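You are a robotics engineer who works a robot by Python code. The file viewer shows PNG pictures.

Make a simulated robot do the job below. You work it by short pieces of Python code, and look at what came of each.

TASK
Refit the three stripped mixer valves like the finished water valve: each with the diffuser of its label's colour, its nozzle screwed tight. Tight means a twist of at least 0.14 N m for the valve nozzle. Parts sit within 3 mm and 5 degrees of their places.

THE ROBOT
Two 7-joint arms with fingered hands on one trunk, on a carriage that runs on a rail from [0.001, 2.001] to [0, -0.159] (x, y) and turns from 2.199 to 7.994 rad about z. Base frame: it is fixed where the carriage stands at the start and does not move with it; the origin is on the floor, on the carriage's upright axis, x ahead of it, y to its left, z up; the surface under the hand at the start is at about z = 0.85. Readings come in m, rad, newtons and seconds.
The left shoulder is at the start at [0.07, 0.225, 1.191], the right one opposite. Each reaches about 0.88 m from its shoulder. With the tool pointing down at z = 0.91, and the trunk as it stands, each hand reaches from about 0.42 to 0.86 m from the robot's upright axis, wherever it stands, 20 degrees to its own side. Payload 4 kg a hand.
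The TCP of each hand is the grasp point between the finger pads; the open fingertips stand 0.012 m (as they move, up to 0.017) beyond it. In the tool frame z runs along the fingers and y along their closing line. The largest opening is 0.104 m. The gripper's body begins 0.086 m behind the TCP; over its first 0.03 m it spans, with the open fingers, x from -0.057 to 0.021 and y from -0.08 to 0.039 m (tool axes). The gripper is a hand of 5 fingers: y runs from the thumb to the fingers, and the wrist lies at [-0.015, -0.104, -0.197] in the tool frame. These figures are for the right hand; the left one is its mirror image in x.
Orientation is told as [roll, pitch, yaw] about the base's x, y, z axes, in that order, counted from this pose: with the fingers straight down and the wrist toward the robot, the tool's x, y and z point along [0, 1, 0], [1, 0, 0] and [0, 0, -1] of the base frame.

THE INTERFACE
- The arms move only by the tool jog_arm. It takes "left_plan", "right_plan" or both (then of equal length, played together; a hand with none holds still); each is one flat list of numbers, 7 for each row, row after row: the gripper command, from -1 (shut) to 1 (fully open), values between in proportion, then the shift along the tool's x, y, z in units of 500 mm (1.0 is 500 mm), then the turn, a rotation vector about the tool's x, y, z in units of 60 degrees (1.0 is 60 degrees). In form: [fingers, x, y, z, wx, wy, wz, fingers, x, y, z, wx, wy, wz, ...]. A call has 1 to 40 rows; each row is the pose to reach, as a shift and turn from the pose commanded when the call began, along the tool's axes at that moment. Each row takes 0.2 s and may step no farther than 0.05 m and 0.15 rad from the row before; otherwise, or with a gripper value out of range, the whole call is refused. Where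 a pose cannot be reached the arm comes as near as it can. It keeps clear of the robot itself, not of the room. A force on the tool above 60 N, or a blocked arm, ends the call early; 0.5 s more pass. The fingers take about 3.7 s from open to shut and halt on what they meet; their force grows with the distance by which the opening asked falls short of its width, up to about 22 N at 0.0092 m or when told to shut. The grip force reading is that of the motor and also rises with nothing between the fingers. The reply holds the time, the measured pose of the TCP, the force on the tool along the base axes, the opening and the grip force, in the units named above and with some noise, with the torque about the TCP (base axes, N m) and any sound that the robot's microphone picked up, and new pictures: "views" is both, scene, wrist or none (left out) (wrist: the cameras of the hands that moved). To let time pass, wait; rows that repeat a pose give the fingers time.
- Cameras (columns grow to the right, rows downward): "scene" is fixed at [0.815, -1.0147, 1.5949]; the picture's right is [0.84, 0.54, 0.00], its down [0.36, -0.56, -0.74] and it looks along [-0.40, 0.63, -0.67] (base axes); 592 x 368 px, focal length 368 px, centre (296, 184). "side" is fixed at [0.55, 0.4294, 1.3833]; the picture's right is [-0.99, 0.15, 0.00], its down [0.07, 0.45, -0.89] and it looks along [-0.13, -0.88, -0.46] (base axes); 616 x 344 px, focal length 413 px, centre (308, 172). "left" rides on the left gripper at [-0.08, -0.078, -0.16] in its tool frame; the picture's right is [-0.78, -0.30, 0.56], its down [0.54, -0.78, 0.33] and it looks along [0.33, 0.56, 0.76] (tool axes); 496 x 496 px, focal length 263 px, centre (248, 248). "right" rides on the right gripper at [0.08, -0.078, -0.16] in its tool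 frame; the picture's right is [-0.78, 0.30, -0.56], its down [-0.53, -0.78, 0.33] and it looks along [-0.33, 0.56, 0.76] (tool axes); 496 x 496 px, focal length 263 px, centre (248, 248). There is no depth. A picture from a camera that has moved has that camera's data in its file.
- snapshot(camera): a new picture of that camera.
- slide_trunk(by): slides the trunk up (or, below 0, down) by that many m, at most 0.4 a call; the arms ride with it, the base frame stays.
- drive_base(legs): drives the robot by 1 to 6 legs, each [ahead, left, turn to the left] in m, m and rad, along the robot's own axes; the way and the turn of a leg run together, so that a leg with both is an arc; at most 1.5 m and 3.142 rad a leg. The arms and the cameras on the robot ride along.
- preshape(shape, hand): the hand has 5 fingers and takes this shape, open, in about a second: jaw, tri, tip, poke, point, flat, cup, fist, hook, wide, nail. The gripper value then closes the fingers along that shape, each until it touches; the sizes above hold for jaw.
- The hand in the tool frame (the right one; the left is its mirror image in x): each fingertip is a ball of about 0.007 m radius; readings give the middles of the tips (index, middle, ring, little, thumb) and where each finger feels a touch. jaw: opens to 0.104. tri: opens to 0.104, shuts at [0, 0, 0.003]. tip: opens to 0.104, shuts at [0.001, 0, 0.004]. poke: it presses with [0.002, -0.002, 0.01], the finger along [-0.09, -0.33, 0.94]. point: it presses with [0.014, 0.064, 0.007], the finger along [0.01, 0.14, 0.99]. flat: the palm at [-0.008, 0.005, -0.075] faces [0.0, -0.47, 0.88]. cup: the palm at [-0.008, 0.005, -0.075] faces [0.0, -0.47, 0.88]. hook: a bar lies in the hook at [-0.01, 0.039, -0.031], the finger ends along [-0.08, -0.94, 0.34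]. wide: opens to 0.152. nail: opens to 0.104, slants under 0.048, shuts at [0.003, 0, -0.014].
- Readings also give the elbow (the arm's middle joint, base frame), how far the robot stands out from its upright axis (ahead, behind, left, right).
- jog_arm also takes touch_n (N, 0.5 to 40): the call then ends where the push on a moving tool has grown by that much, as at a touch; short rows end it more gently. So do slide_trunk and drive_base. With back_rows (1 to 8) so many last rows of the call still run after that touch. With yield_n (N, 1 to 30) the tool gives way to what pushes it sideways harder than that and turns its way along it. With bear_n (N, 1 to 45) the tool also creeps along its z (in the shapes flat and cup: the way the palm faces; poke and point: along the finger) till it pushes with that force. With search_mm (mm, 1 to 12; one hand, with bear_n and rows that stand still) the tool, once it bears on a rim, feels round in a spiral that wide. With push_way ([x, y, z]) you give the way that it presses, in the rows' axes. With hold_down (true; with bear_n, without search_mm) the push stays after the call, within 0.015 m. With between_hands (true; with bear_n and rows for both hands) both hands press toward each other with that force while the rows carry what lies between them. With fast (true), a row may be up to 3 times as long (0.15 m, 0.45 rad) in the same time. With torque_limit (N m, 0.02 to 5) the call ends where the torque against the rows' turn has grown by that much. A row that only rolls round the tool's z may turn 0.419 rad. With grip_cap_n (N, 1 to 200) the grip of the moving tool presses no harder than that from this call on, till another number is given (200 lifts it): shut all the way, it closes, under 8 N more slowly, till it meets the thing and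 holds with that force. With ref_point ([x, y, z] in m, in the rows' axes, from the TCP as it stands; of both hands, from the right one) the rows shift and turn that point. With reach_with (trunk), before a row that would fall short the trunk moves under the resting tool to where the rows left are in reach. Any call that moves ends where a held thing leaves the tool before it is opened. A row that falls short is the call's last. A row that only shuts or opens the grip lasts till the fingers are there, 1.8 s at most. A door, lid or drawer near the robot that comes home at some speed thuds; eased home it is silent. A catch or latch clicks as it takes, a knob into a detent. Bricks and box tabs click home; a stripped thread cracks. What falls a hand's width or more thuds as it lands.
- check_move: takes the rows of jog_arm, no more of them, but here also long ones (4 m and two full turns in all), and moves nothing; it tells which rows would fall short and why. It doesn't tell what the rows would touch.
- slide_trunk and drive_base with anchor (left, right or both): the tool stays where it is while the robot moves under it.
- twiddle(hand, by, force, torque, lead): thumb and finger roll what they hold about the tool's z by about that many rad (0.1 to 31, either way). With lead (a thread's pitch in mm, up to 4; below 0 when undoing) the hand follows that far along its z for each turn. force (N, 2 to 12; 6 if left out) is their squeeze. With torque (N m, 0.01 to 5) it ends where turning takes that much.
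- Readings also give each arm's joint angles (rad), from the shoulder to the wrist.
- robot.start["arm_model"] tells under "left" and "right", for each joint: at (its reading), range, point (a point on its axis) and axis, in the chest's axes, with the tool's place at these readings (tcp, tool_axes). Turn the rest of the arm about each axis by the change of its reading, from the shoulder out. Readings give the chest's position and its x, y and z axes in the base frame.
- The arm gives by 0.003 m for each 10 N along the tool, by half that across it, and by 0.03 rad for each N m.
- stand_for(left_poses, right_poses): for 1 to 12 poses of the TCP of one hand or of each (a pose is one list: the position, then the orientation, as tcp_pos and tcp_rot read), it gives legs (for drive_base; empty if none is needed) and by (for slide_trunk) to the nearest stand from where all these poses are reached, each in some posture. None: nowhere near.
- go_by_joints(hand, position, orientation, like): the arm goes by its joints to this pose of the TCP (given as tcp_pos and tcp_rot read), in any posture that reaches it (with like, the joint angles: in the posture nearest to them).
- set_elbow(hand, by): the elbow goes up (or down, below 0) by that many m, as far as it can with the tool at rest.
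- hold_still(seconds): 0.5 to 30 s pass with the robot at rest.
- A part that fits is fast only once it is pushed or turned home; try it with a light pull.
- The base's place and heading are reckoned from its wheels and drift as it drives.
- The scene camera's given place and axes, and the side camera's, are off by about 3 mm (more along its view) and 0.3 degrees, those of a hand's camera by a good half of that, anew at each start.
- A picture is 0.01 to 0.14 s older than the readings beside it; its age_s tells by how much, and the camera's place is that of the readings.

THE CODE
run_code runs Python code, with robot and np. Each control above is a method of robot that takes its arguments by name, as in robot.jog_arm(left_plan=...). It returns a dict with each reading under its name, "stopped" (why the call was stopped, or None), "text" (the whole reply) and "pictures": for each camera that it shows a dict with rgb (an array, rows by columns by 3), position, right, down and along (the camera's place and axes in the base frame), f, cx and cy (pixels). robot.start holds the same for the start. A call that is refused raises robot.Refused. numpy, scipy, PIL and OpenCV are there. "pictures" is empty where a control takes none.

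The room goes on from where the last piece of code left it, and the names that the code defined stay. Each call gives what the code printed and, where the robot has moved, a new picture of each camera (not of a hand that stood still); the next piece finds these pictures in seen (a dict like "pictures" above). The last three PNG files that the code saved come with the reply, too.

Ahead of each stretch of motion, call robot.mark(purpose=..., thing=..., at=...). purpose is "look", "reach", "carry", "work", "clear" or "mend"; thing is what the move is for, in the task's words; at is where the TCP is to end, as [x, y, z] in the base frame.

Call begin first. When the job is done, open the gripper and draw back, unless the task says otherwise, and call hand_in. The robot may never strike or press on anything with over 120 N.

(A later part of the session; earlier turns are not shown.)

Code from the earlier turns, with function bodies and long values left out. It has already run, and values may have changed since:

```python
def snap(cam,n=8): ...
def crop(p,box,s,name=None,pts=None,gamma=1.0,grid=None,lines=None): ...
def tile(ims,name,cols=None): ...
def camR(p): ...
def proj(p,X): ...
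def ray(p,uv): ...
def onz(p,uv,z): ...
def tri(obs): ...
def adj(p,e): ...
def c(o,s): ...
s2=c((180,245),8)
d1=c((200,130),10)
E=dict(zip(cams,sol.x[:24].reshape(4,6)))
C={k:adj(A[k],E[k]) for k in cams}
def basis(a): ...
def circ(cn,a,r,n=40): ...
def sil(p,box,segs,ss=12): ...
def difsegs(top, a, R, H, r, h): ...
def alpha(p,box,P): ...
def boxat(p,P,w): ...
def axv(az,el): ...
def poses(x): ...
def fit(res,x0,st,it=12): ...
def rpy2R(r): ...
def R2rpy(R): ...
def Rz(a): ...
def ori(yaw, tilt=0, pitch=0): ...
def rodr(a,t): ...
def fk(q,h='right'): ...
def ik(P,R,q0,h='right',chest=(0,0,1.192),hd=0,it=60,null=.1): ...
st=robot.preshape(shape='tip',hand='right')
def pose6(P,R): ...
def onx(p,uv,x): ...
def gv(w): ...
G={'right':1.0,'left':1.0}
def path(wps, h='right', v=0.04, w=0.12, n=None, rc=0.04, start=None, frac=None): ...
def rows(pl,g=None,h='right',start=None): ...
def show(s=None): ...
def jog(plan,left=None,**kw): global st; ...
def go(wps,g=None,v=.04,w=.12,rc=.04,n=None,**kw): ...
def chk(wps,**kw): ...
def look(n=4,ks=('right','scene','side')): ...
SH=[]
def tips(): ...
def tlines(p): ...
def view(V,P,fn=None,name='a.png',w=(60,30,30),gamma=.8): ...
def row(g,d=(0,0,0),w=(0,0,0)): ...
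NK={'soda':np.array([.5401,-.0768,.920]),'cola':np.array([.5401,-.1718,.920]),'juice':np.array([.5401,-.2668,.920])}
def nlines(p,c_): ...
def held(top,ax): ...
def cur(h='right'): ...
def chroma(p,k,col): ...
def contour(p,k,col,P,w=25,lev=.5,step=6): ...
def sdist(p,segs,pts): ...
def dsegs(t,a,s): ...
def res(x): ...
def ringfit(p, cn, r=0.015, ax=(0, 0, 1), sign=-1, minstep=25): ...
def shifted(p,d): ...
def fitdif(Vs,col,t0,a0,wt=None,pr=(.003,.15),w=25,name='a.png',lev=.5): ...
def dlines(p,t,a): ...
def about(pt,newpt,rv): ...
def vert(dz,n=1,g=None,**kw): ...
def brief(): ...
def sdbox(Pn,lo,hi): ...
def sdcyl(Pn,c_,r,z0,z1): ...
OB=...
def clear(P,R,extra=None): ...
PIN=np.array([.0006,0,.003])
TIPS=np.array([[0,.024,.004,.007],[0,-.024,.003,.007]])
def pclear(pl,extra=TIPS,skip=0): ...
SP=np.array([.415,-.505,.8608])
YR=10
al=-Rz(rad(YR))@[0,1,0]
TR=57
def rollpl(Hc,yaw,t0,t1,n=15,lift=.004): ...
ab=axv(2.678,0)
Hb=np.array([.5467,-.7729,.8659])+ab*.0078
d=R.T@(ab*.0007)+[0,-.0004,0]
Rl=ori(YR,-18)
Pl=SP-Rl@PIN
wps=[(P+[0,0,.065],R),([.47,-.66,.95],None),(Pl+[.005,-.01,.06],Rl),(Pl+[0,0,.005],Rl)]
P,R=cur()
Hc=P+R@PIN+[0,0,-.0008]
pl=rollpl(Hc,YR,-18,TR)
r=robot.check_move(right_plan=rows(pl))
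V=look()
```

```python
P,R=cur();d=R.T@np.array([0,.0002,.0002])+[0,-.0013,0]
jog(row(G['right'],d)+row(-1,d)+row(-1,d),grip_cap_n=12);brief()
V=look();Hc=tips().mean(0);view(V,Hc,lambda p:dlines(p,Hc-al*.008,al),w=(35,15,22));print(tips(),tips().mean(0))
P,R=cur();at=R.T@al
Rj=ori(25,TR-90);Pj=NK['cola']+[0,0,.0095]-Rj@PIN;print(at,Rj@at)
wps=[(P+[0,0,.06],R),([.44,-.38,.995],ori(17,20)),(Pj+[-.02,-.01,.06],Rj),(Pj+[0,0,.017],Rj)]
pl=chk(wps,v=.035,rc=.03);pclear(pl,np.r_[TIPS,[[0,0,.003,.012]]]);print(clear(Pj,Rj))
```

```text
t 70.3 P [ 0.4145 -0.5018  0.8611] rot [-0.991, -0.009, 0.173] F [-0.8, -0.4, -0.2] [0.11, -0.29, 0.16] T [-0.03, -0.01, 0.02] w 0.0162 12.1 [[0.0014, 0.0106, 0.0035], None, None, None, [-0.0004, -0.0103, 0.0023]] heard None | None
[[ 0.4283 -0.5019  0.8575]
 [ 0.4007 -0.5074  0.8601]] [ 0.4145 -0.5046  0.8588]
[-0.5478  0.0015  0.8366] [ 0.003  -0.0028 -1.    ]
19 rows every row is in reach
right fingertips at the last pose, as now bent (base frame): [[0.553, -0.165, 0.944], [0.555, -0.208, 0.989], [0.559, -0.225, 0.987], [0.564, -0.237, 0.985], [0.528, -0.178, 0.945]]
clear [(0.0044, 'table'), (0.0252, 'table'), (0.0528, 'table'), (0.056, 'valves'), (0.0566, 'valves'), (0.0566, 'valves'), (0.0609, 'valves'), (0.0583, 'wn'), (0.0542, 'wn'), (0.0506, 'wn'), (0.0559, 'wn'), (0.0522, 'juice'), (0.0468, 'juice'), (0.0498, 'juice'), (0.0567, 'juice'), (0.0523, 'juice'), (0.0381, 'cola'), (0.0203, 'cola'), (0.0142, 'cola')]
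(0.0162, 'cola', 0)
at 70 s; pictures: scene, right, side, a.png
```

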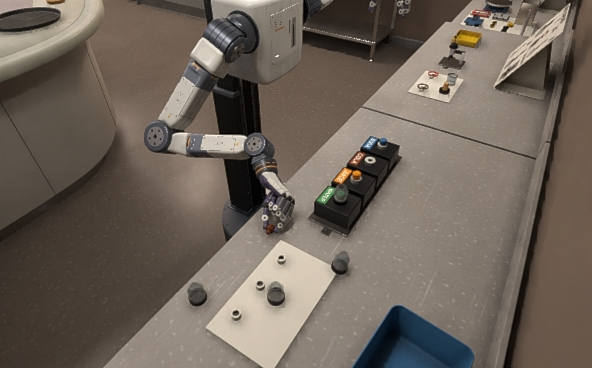

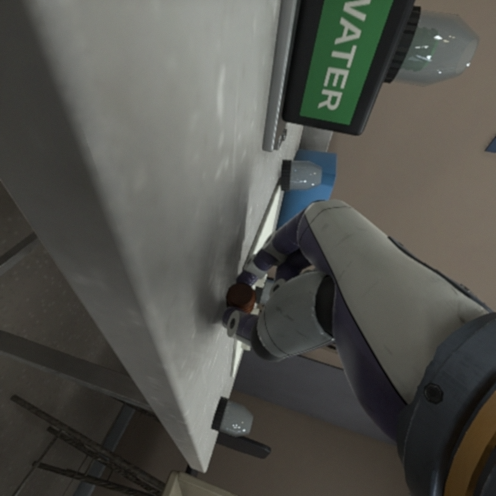

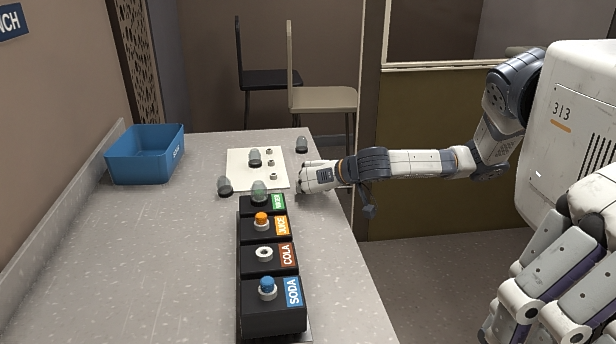

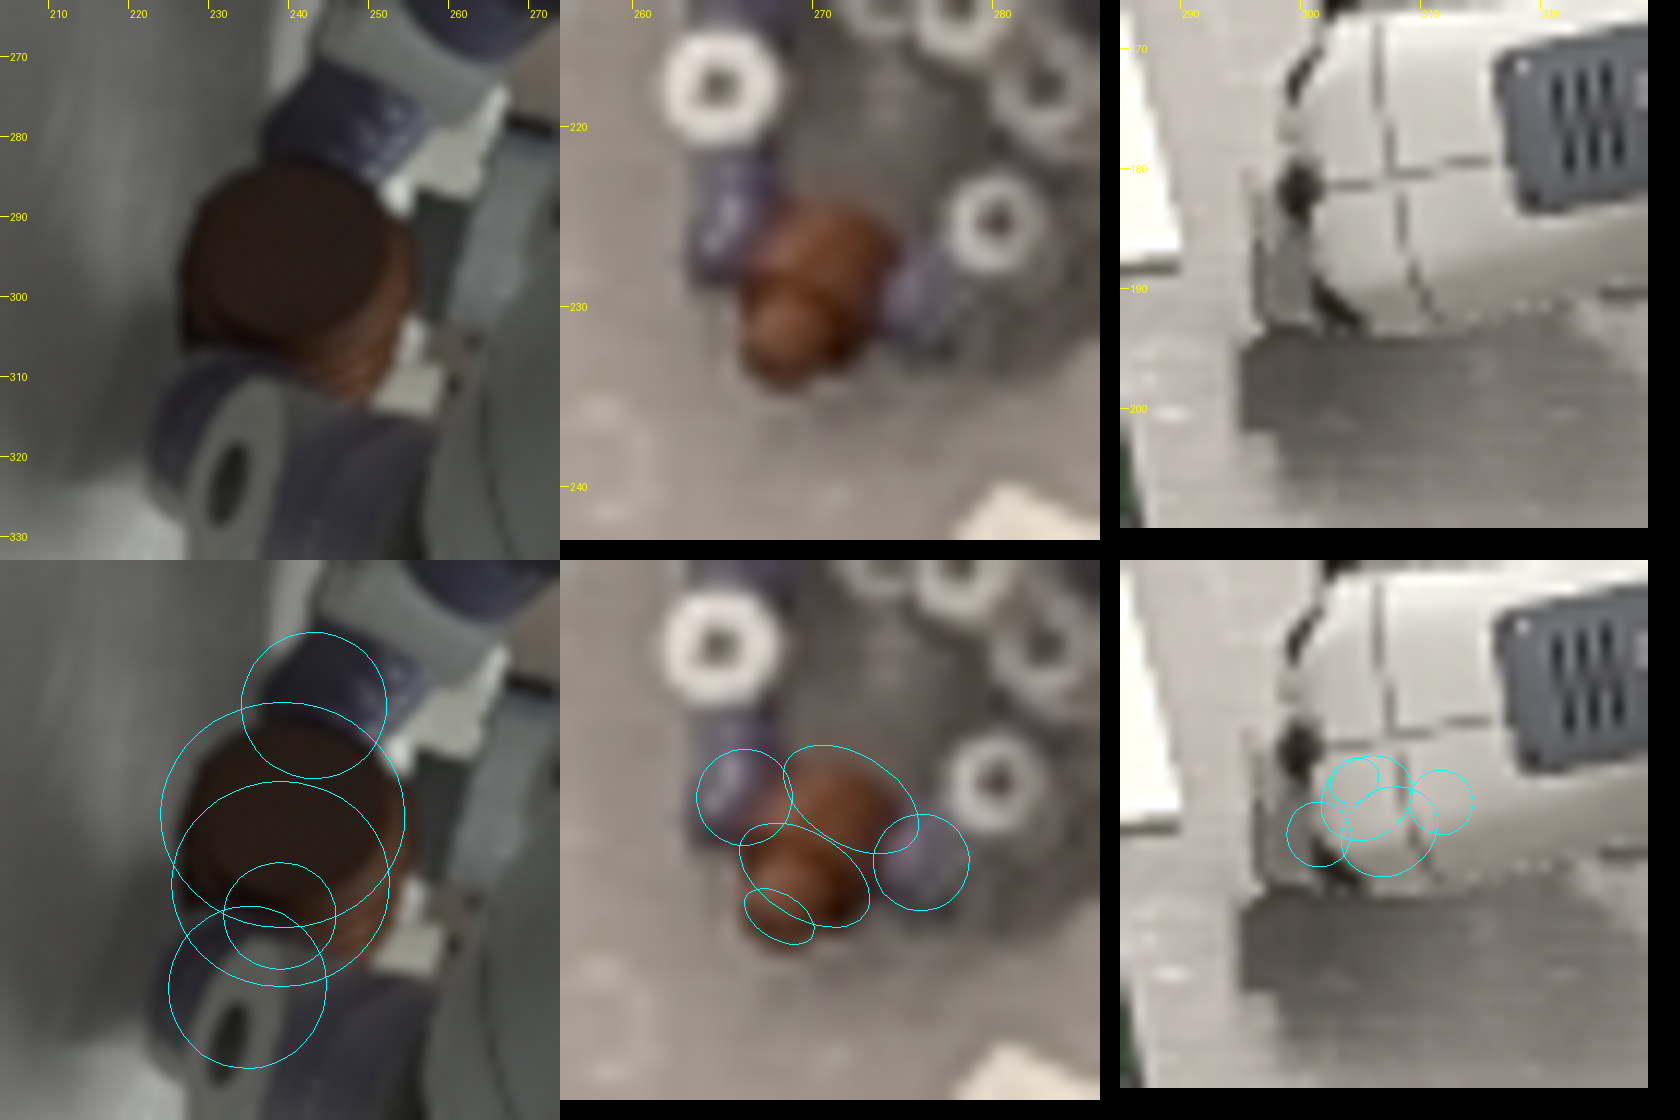

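```python
robot.mark(purpose='carry',thing='brown diffuser',at=[float(x) for x in Pj])
go(wps,v=.035,rc=.03);show()
V=look();P,R=cur();Hc=tips().mean(0);a=R@at
view(V,NK['cola']+[0,0,.016],lambda p:dlines(p,Hc-a*.0075,a)+nlines(p,NK['cola']),w=(33,15,20));print(Hc,a)
for k in V: print(k,ringfit(V[k],NK['cola']) if k!='scene' else '')
```

```text
t: 74.6
right_tcp_pos: [0.5426, -0.1732, 0.9471]
right_tcp_rot: [0.571, 0.005, 0.435]
right_ft_force: [0.2, 0.3, 0.8]
right_wrist_torque: [0.02, 0.0, 0.02]
right_gripper_width: 0.0168
right_finger_force: 11.8
right_fingertips: [[0.0003, 0.0146, 0.0033], [-0.0094, -0.0022, -0.059], [-0.0253, -0.0033, -0.0657], [-0.0371, -0.0049, -0.0712], [0.0007, -0.0144, 0.0015]]
right_touch: [[0.0013, 0.0106, 0.0039], -, -, -, [0.001, -0.0098, 0.0025]]
right_joint angles: [0.499, 0.489, -0.131, 1.773, 1.171, -1.532, 0.187]
right_elbow: [0.2306, -0.3797, 0.9367]
right joints allow a turn about the tool's z of: [3.316, -2.793]
chest position: [-0.0002, -0.0017, 1.1906]
[ 0.5418 -0.1723  0.9445] [ 0.0006 -0.0094 -1.    ]
right (array([0.2371, 0.2026, 0.0082]), 13)
scene 
side (array([ 0.0638, -0.1074,  0.0203]), 22)
at 75 s; pictures: scene, right, side, a.png
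```

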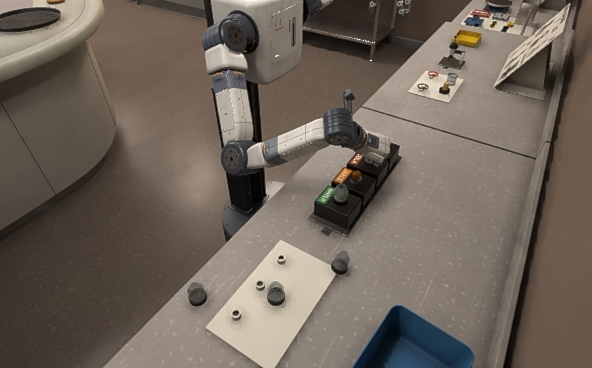

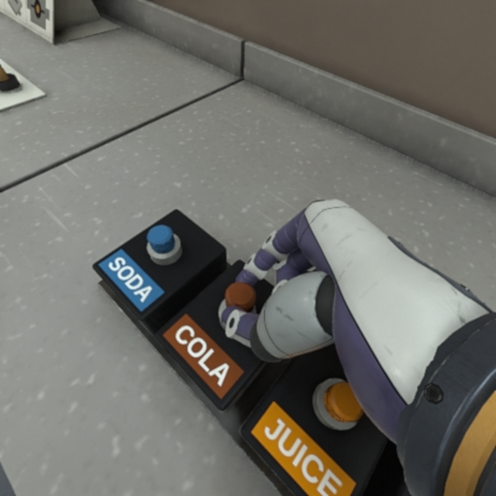

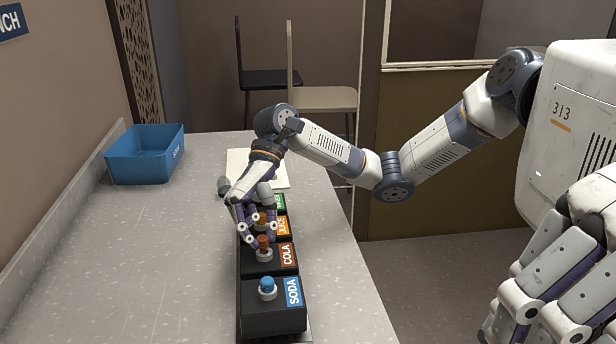

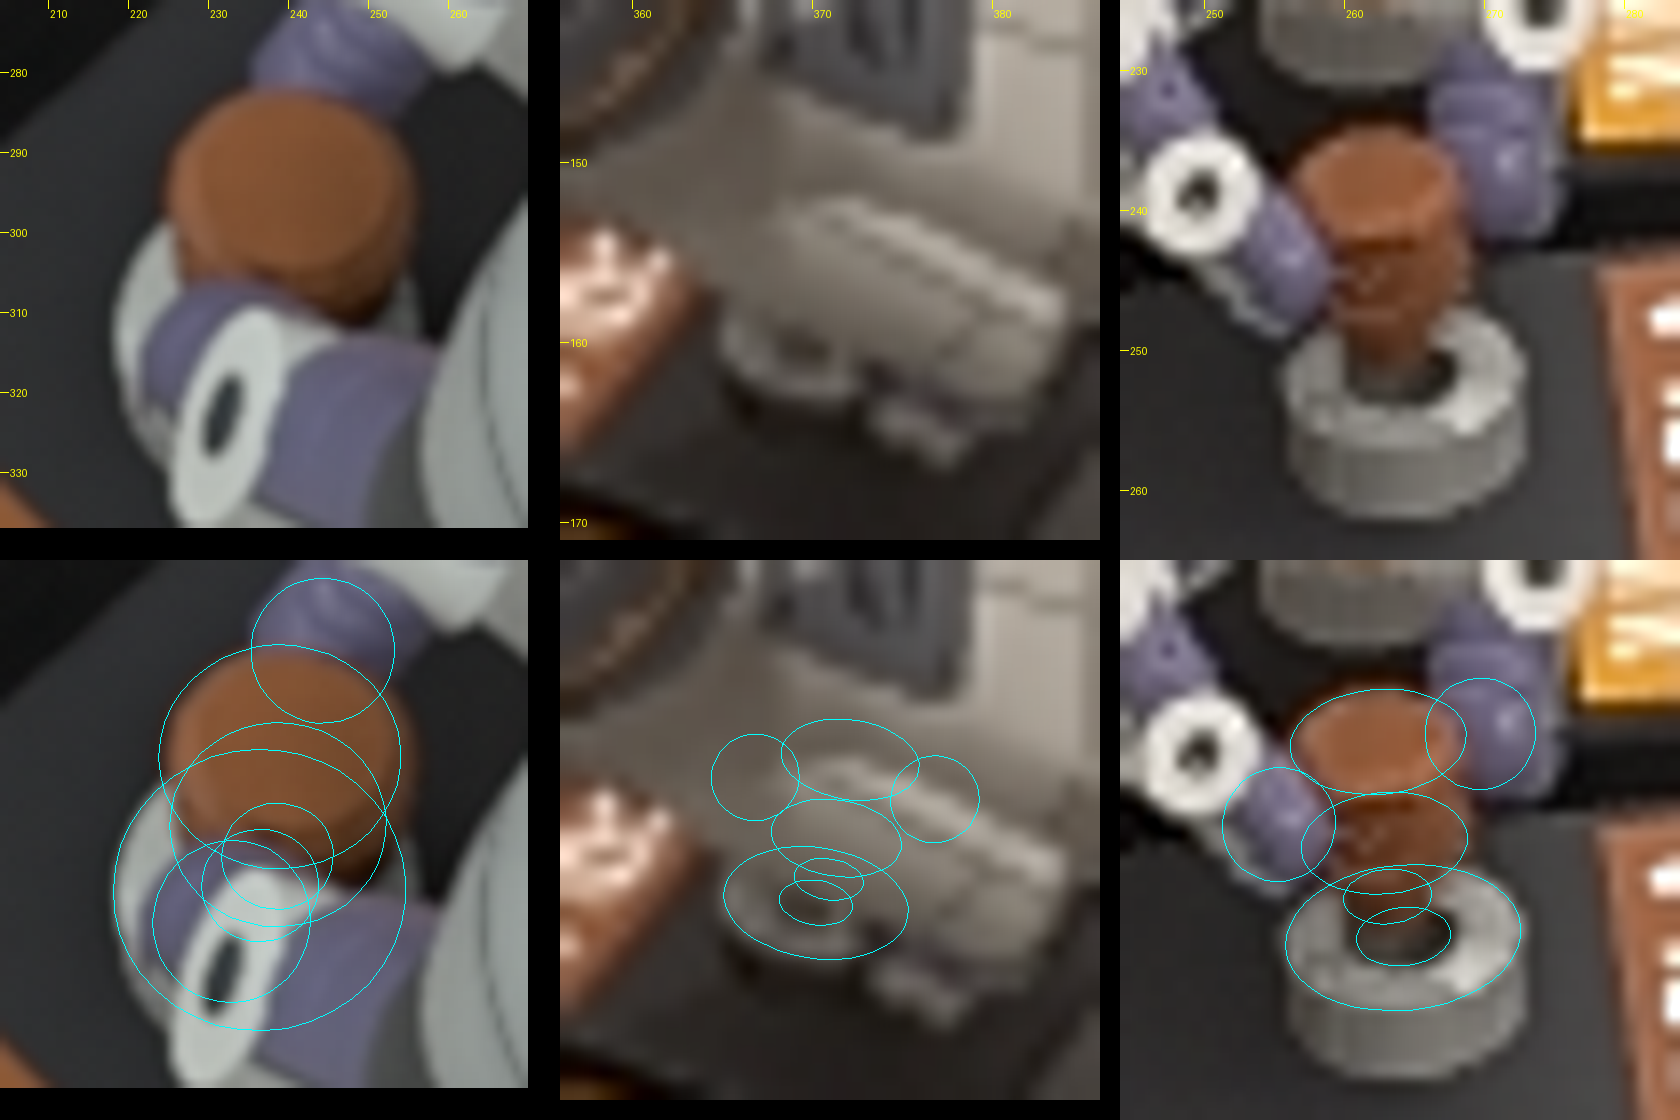

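```python
t,e=tri([(V['right'],(240.4-.7,296.0-.3)),(V['side'],(262.5,238.6))]);print(t,e)
d=np.r_[(NK['cola']-t)[:2],-.002];print(d);assert np.abs(d).max()<.004
P,R=cur();P1=P+d
robot.mark(purpose='work',thing='brown diffuser',at=[float(x) for x in P1-[0,0,.013]])
pl=[(P1-[0,0,z],R) for z in np.arange(0,.0181,.003)]
jog(rows(pl),touch_n=7);brief();print(tips().mean(0))
V=look();view(V,NK['cola']+[0,0,.008],lambda p:dlines(p,NK['cola']+[0,0,.0175],[0,0,-1])+nlines(p,NK['cola']),w=(33,15,20))
```

```text
[ 0.542  -0.1725  0.9489] [array([-0.2957,  0.229 ]), array([-0.1494, -0.0386])]
[-0.0019  0.0007 -0.002 ]
t 76.7 P [ 0.5404 -0.1725  0.9334] rot [0.57, -0.004, 0.431] F [-0.2, 0.1, 2.8] None T [0.03, 0.01, 0.0] w 0.016 11.9 [[0.0004, 0.0103, 0.0036], None, None, None, [0.001, -0.0103, 0.0023]] heard snap | stopped in row 7 (right hand): the force on the tool changed by as much as was asked; the commanded pose now lies on the row's line, as far along as the tool got
[ 0.5381 -0.1704  0.9307]
at 77 s; pictures: scene, right, side, a.png
```

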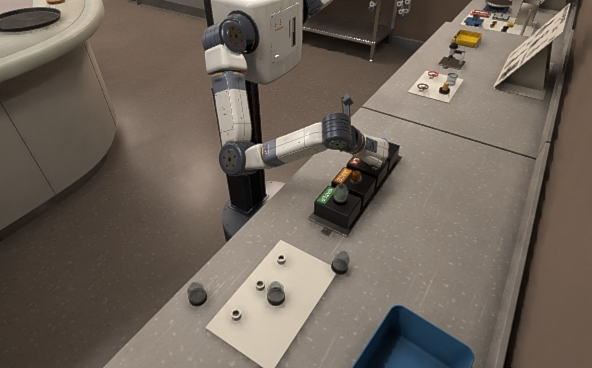

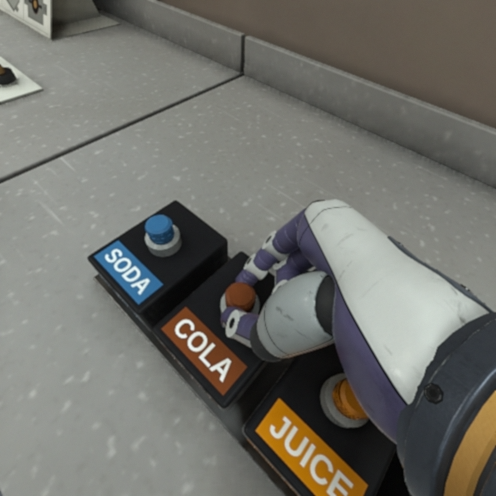

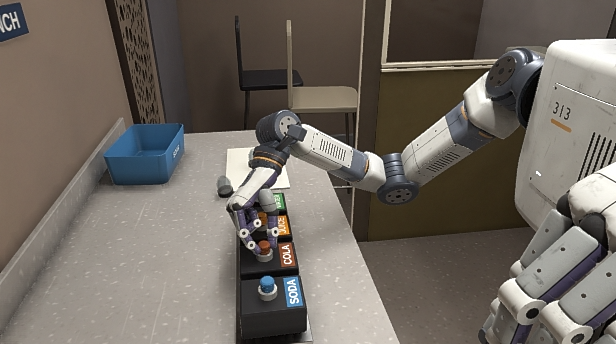

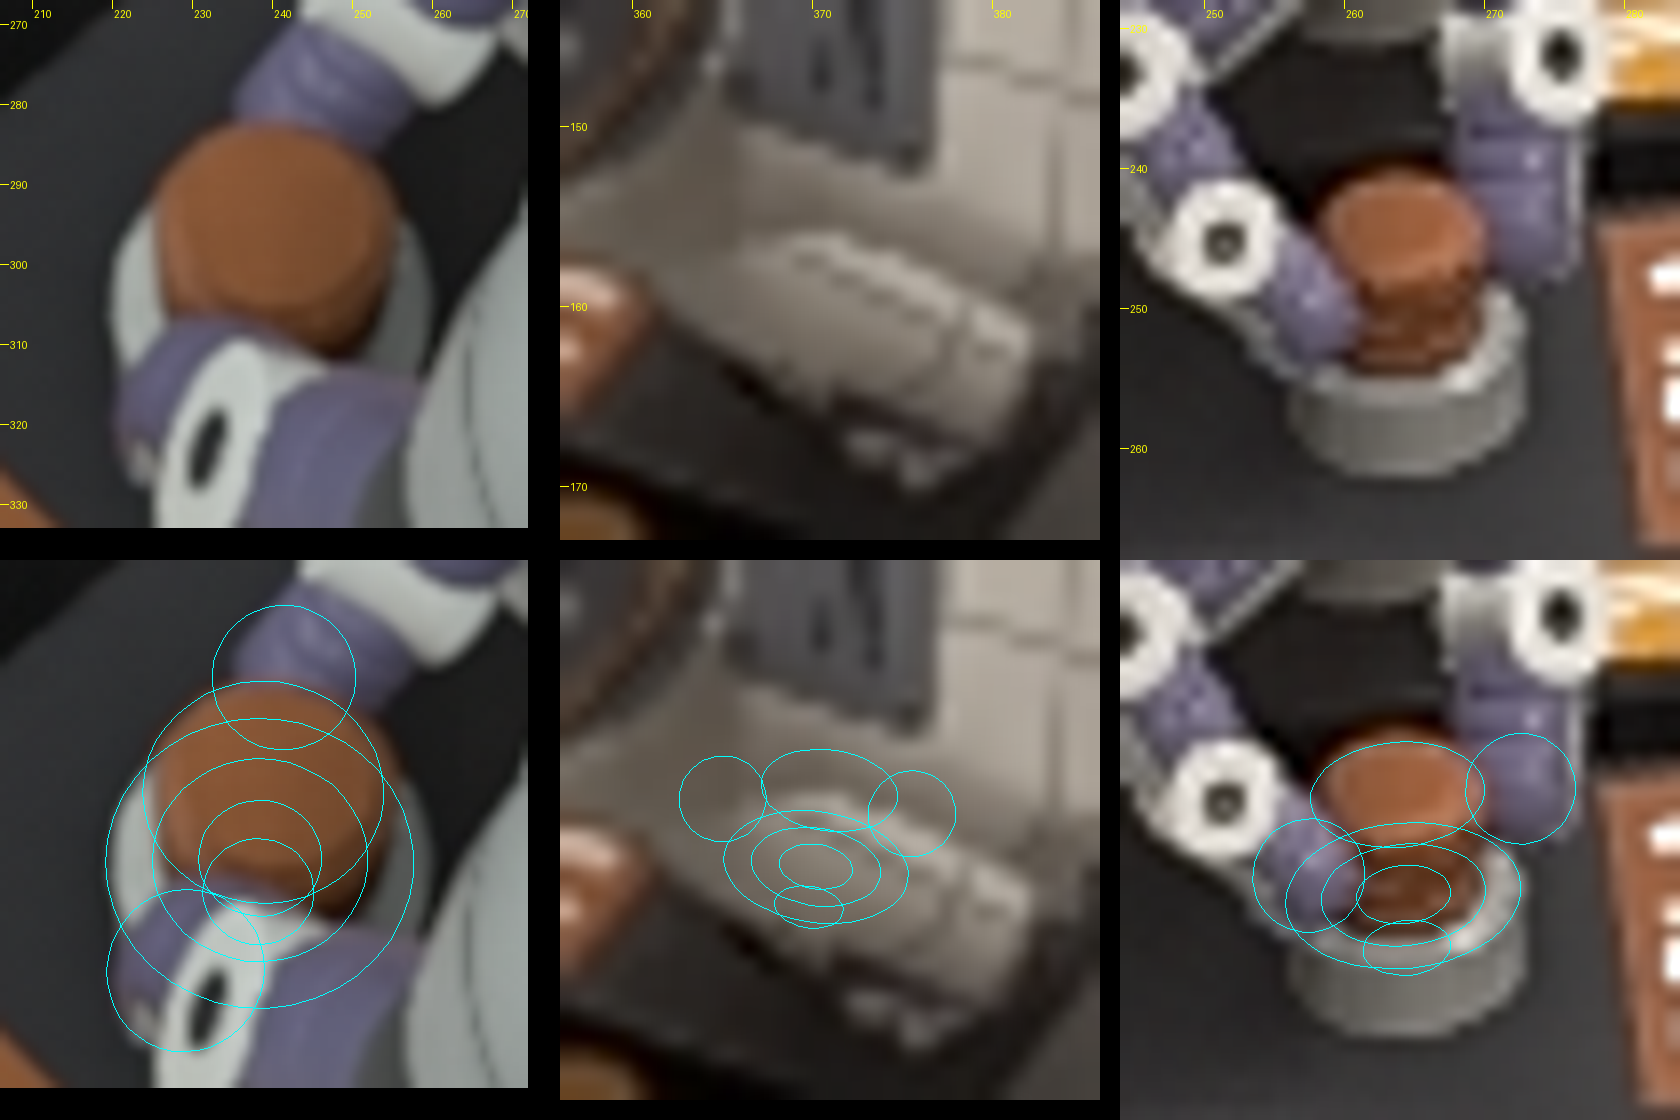

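```python
vert(.004,5,touch_n=3);brief()
OB['cola']=('c',[.54,-.1718],.015,.9,.938)
for i,s in enumerate(SH): print(i,s['st']['t'],s['st']['right_tcp_pos'],s['st']['right_gripper_width'])
def hv(i): return adj(SH[i]['right'],E['right'])
lowi=[i for i,s in enumerate(SH) if abs(s['st']['t']-70.3)<.1][0];li2=[i for i,s in enumerate(SH) if abs(s['st']['t']-64.2)<.1][0]
p=hv(lowi)
def zl(p,base,ax=(0,0,1),prof=((0,.019),(.011,.019),(.05,.009))):
    ax=np.array(ax,float);return [proj(p,circ(np.array(base)+ax*z,ax,r)) for z,r in prof]
def outl(p,base,ax=(0,0,1),prof=[(0,.019),(.011,.019),(.012,.017),(.02,.017),(.025,.017),(.03,.017),(.05,.009)]):
    base=np.array(base);ax=np.array(ax,float);u=np.cross(base-p['position'],ax);u/=np.linalg.norm(u)
    return [proj(p,base+ax*z+s*r*u) for z,r in prof for s in (-1,1)]
ims=[crop(p,(380,0,490,100),6,gamma=.7,grid=10,pts=outl(p,[.54,-.362,.9095])),crop(p,(275,150,330,200),12,gamma=.7,grid=10,pts=outl(p,[.6225,-.5155,.853],[.1,.08,.99])),crop(p,(205,392,260,442),12,gamma=.7,grid=10,pts=outl(p,[.393,-.7571,.85]))]
p=hv(li2);ims.append(crop(p,(300,115,366,181),10,gamma=.7,grid=10,pts=outl(p,[.6225,-.5155,.853],[.1,.08,.99])))
tile(ims,'a.png',2)
```

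```text
t 78.2 P [ 0.5405 -0.173   0.9337] rot [0.572, 0.003, 0.431] F [0.1, -0.1, -0.5] None T [0.0, 0.02, -0.04] w 0.0156 12.4 [[0.0014, 0.0101, 0.0042], None, None, None, [0.0, -0.01, 0.0025]] heard None | stopped in row 5 (right hand): the force on the tool changed by as much as was asked; the commanded pose now lies on the row's line, as far along as the tool got
0 4.3 [0.6343, -0.4263, 0.9016] 0.0361
1 5.7 [0.6328, -0.4257, 0.871] 0.0271
2 7.4 [0.6331, -0.4229, 0.8716] 0.0167
3 11.2 [0.5376, -0.0785, 0.9487] 0.0167
4 13.4 [0.5404, -0.0759, 0.9306] 0.0168
5 16.3 [0.5407, -0.076, 0.9305] 0.0175
6 23.0 [0.6598, -0.6301, 0.8932] 0.0377
7 24.3 [0.6568, -0.6312, 0.8637] 0.0282
8 26.0 [0.6577, -0.6299, 0.8637] 0.0134
9 32.7 [0.4164, -0.5048, 0.8649] 0.0133
10 37.1 [0.4161, -0.5015, 0.8625] 0.0292
11 38.8 [0.4167, -0.5018, 0.8631] 0.0172
12 43.1 [0.5396, -0.2677, 0.9478] 0.0173
13 45.3 [0.5393, -0.2678, 0.9315] 0.018
14 54.3 [0.5363, -0.7691, 0.8933] 0.0371
15 55.5 [0.5381, -0.7668, 0.8692] 0.0283
16 57.2 [0.5378, -0.7669, 0.8692] 0.0158
17 64.2 [0.4164, -0.5048, 0.863] 0.0149
18 68.5 [0.4158, -0.5013, 0.8614] 0.0306
19 70.3 [0.4146, -0.5005, 0.8614] 0.0162
20 74.6 [0.5426, -0.1732, 0.9471] 0.0168
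21 76.7 [0.5401, -0.1721, 0.9322] 0.016
at 78 s; pictures: scene, side, a.png
```

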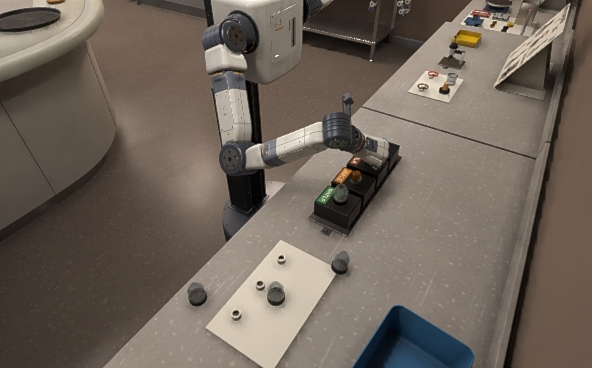

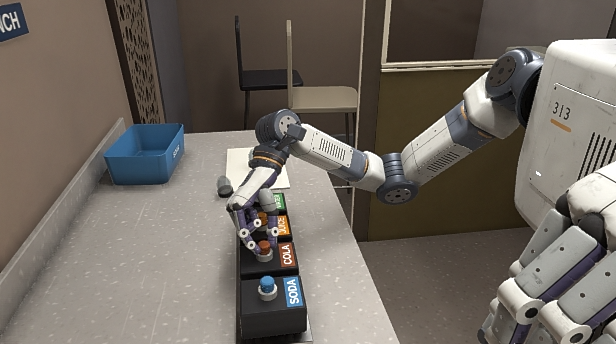

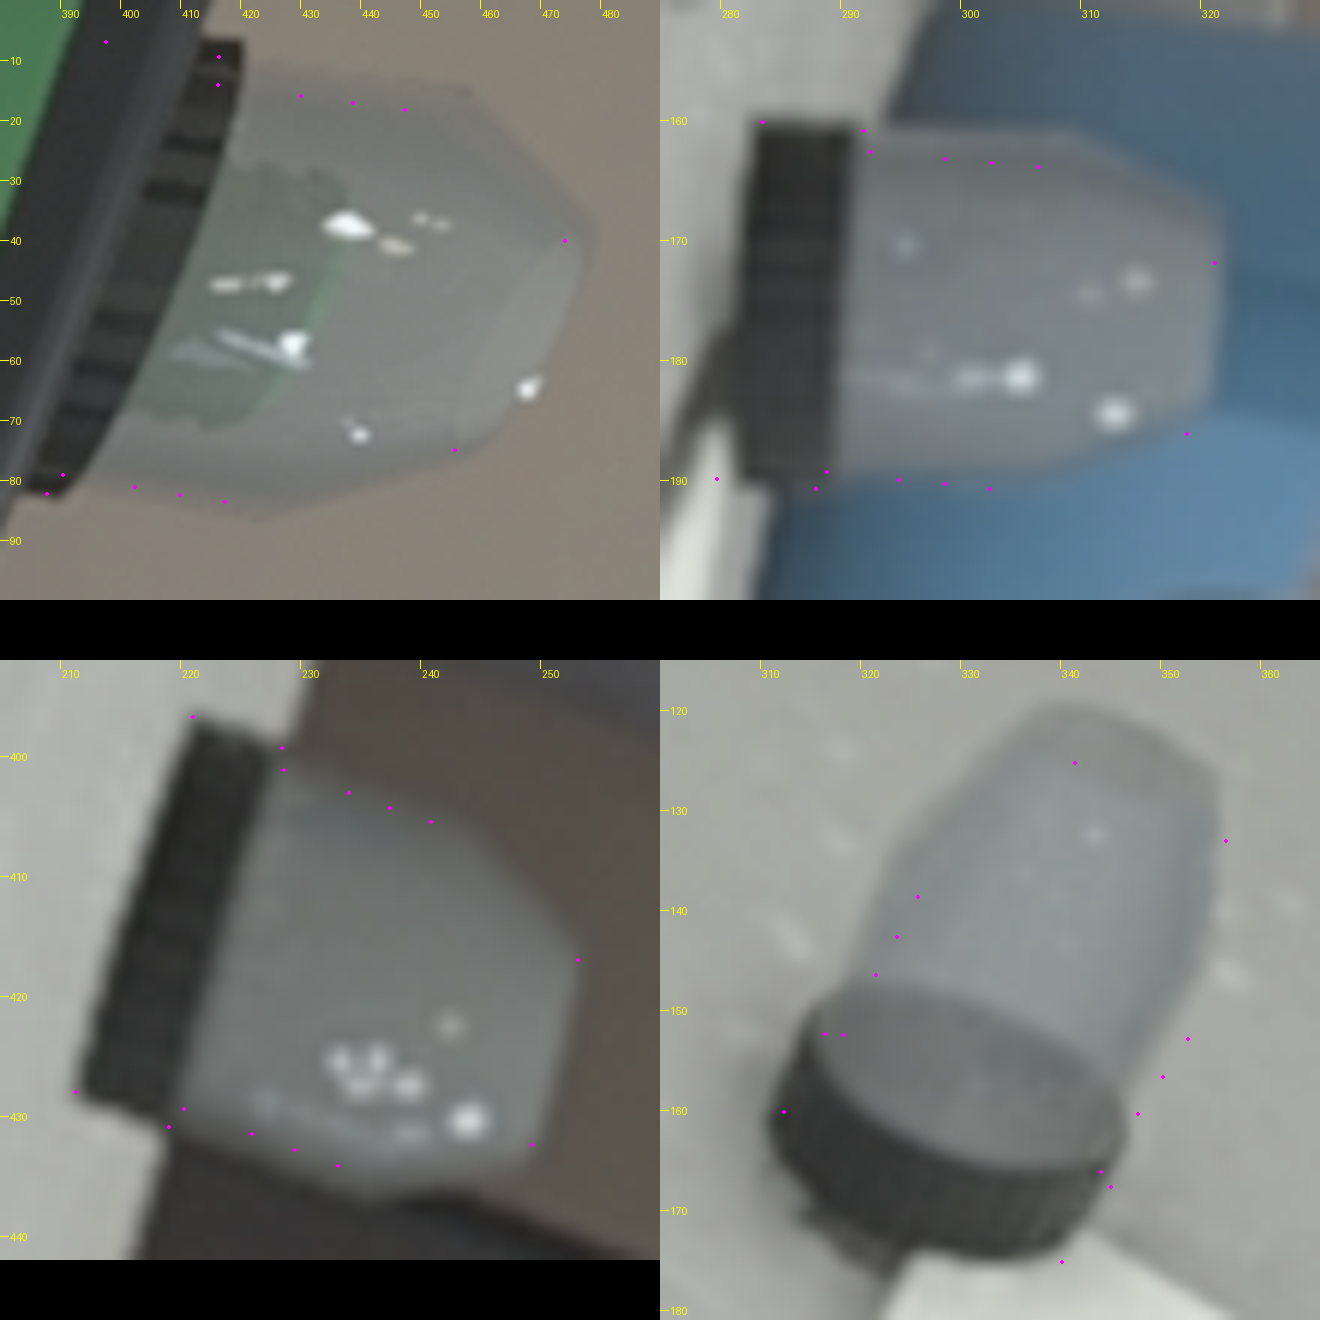

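```python
t1,e=tri([(hv(19),(321.5,175.8)),(hv(17),(347,124.2)),(C['scene'],(344.0,254.4)),(C['side'],(221.9,177.5))]);print(t1,e)
c1,e=tri([(hv(19),(290.3,175.4)),(hv(17),(331,156.7)),(C['scene'],s2(1277,165)),(C['side'],d1(253,598))]);print(c1,e,(t1-c1)/np.linalg.norm(t1-c1),np.linalg.norm(t1-c1))
NP=((0,.0195),(.011,.0195),(.033,.018),(.05,.011))
def zl(p,base,ax=(0,0,1),prof=NP):
    ax=np.array(ax,float);return [proj(p,circ(np.array(base)+ax*z,ax,r)) for z,r in prof]
GH=.028
B2=np.array([.5421,-.665,.855]);Rn=ori(-5);Pn=B2+[0,0,GH]-Rn@PIN
P,R=cur()
wps=[(P+[0,0,.065],R),([.54,-.42,1.015],ori(8,-12)),(Pn+[0,.015,.10],Rn),(Pn+[0,0,.033],Rn)]
pl=chk(wps,v=.035,rc=.035);pclear(pl)
robot.mark(purpose='clear',thing='brown diffuser',at=[float(x) for x in P+[0,0,.065]])
jog(row(gv(.034)));brief()
assert st['right_gripper_width']>.027
robot.mark(purpose='reach',thing='valve nozzle',at=[float(x) for x in Pn])
go(wps,g=gv(.052),v=.035,rc=.035);show()
V=look();view(V,B2+[0,0,.035],lambda p:zl(p,B2),w=(54,27,27));print(tips().mean(0))
```

```text
[ 0.6284 -0.5078  0.9034] [array([0.1504, 0.6101]), array([-0.1602,  2.0288]), array([ 0.7046, -0.5885]), array([-0.0909, -0.0327])]
[ 0.6241 -0.5142  0.8645] [array([0.2743, 0.364 ]), array([-0.1021,  2.4971]), array([ 0.746 , -0.7082]), array([-0.2481, -0.1255])] [0.1086 0.1618 0.9808] 0.039647327374819505
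21 rows every row is in reach
right fingertips at the last pose, as now bent (base frame): [[0.559, -0.666, 0.916], [0.541, -0.674, 0.978], [0.538, -0.69, 0.985], [0.536, -0.702, 0.991], [0.529, -0.664, 0.917]]
clear [(0.0019, 'cola'), (0.0139, 'cola'), (0.0379, 'cola'), (0.0523, 'cola'), (0.0586, 'juice'), (0.0566, 'juice'), (0.0549, 'wn'), (0.0426, 'wn'), (0.0406, 'wn'), (0.0464, 'wn'), (0.0636, 'wn'), (0.0882, 'wn'), (0.1001, 'n1'), (0.0956, 'n1'), (0.0989, 'n1'), (0.0933, 'n2'), (0.0755, 'n2'), (0.0561, 'n2'), (0.0294, 'n2'), (0.0105, 'n2'), (0.0047, 'n2')]
t 79.7 P [ 0.5399 -0.1726  0.9342] rot [0.572, 0.003, 0.431] F [0.7, -0.3, -0.2] [-0.02, 0.13, -0.11] T [0.01, -0.02, 0.03] w 0.0346 0.1 None heard None | None
t: 84.4
right_tcp_pos: [0.5451, -0.6664, 0.9213]
right_tcp_rot: [-0.003, 0.002, -0.086]
right_ft_force: [-0.3, 0.1, 0.3]
right_wrist_torque: [0.03, 0.0, -0.02]
right_gripper_width: 0.0509
right_finger_force: 0.1
right_fingertips: [[0.0005, 0.0325, 0.0031], [-0.0095, -0.0026, -0.0474], [-0.0253, -0.0066, -0.0564], [-0.0372, -0.0076, -0.0621], [0.0008, -0.0343, 0.0027]]
right_joint angles: [0.487, 0.991, 0.154, 1.094, 1.014, -1.269, -0.415]
right_elbow: [0.1742, -0.5112, 1.0381]
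right joints allow a turn about the tool's z of: [2.269, -0.698]
chest position: [0.0007, -0.0002, 1.1916]
[ 0.5445 -0.6657  0.9178]
at 84 s; pictures: scene, right, side, a.png
```

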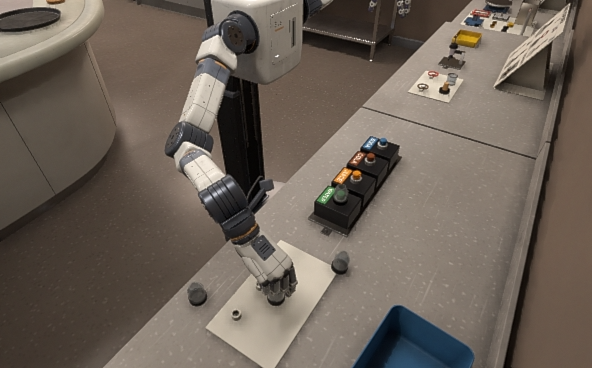

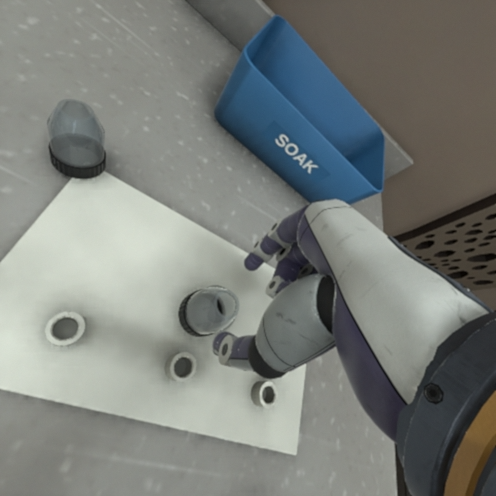

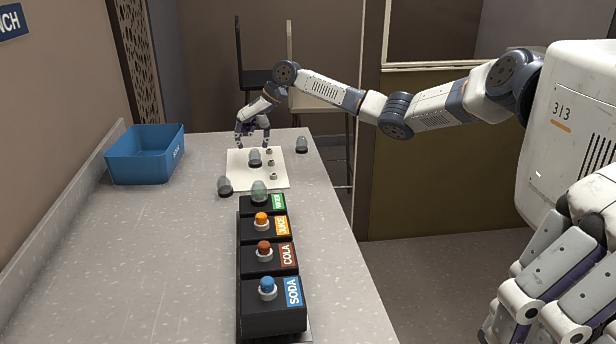

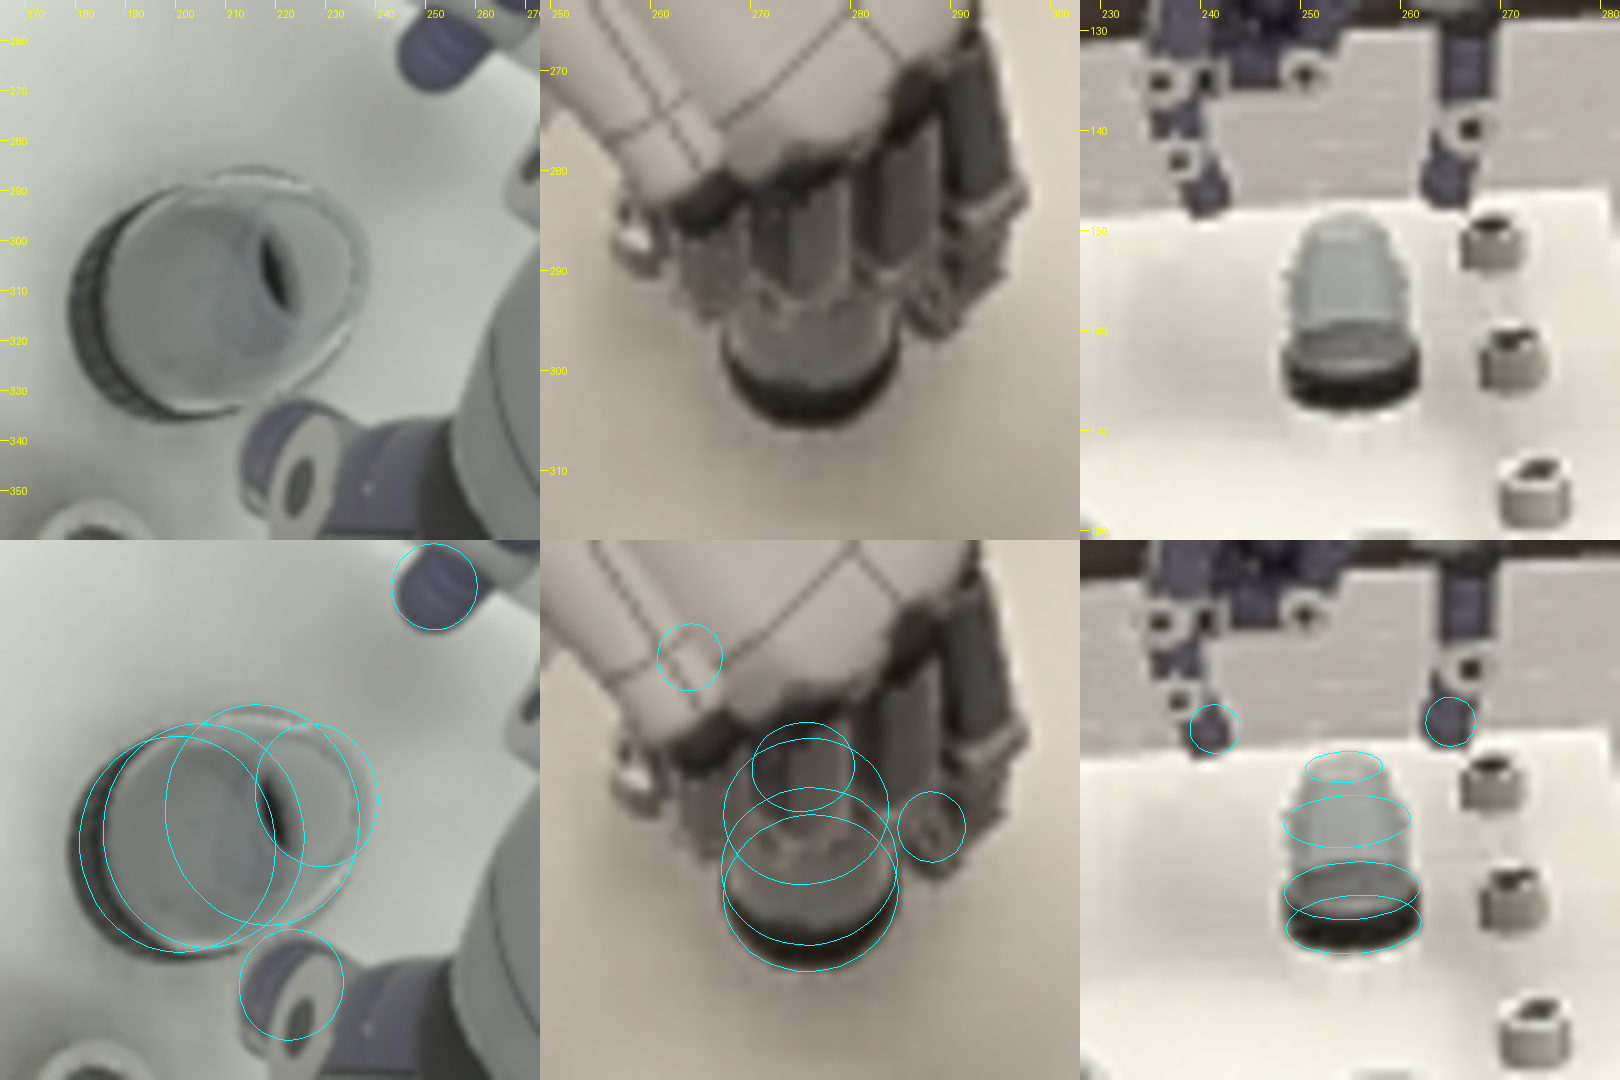

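```python
Pn=B2+[-.0005,.0005,GH]-Rn@np.array([.0006,-.0006,.003])
go([(Pn+[0,0,.02],Rn),(Pn,Rn)],g=gv(.047),v=.015,rc=.008);brief()
V=look();view(V,B2+[0,0,.025],lambda p:zl(p,B2),w=(54,27,27));print(tips(),tips().mean(0))
```

```text
t 85.7 P [ 0.5415 -0.6645  0.885 ] rot [-0.003, 0.001, -0.086] F [0.1, -0.3, -0.2] None T [0.0, 0.03, 0.0] w 0.0472 0.0 None heard None | None
[[ 0.5715 -0.667   0.8813]
 [ 0.51   -0.6617  0.882 ]] [ 0.5407 -0.6644  0.8816]
at 86 s; pictures: scene, right, side, a.png
```

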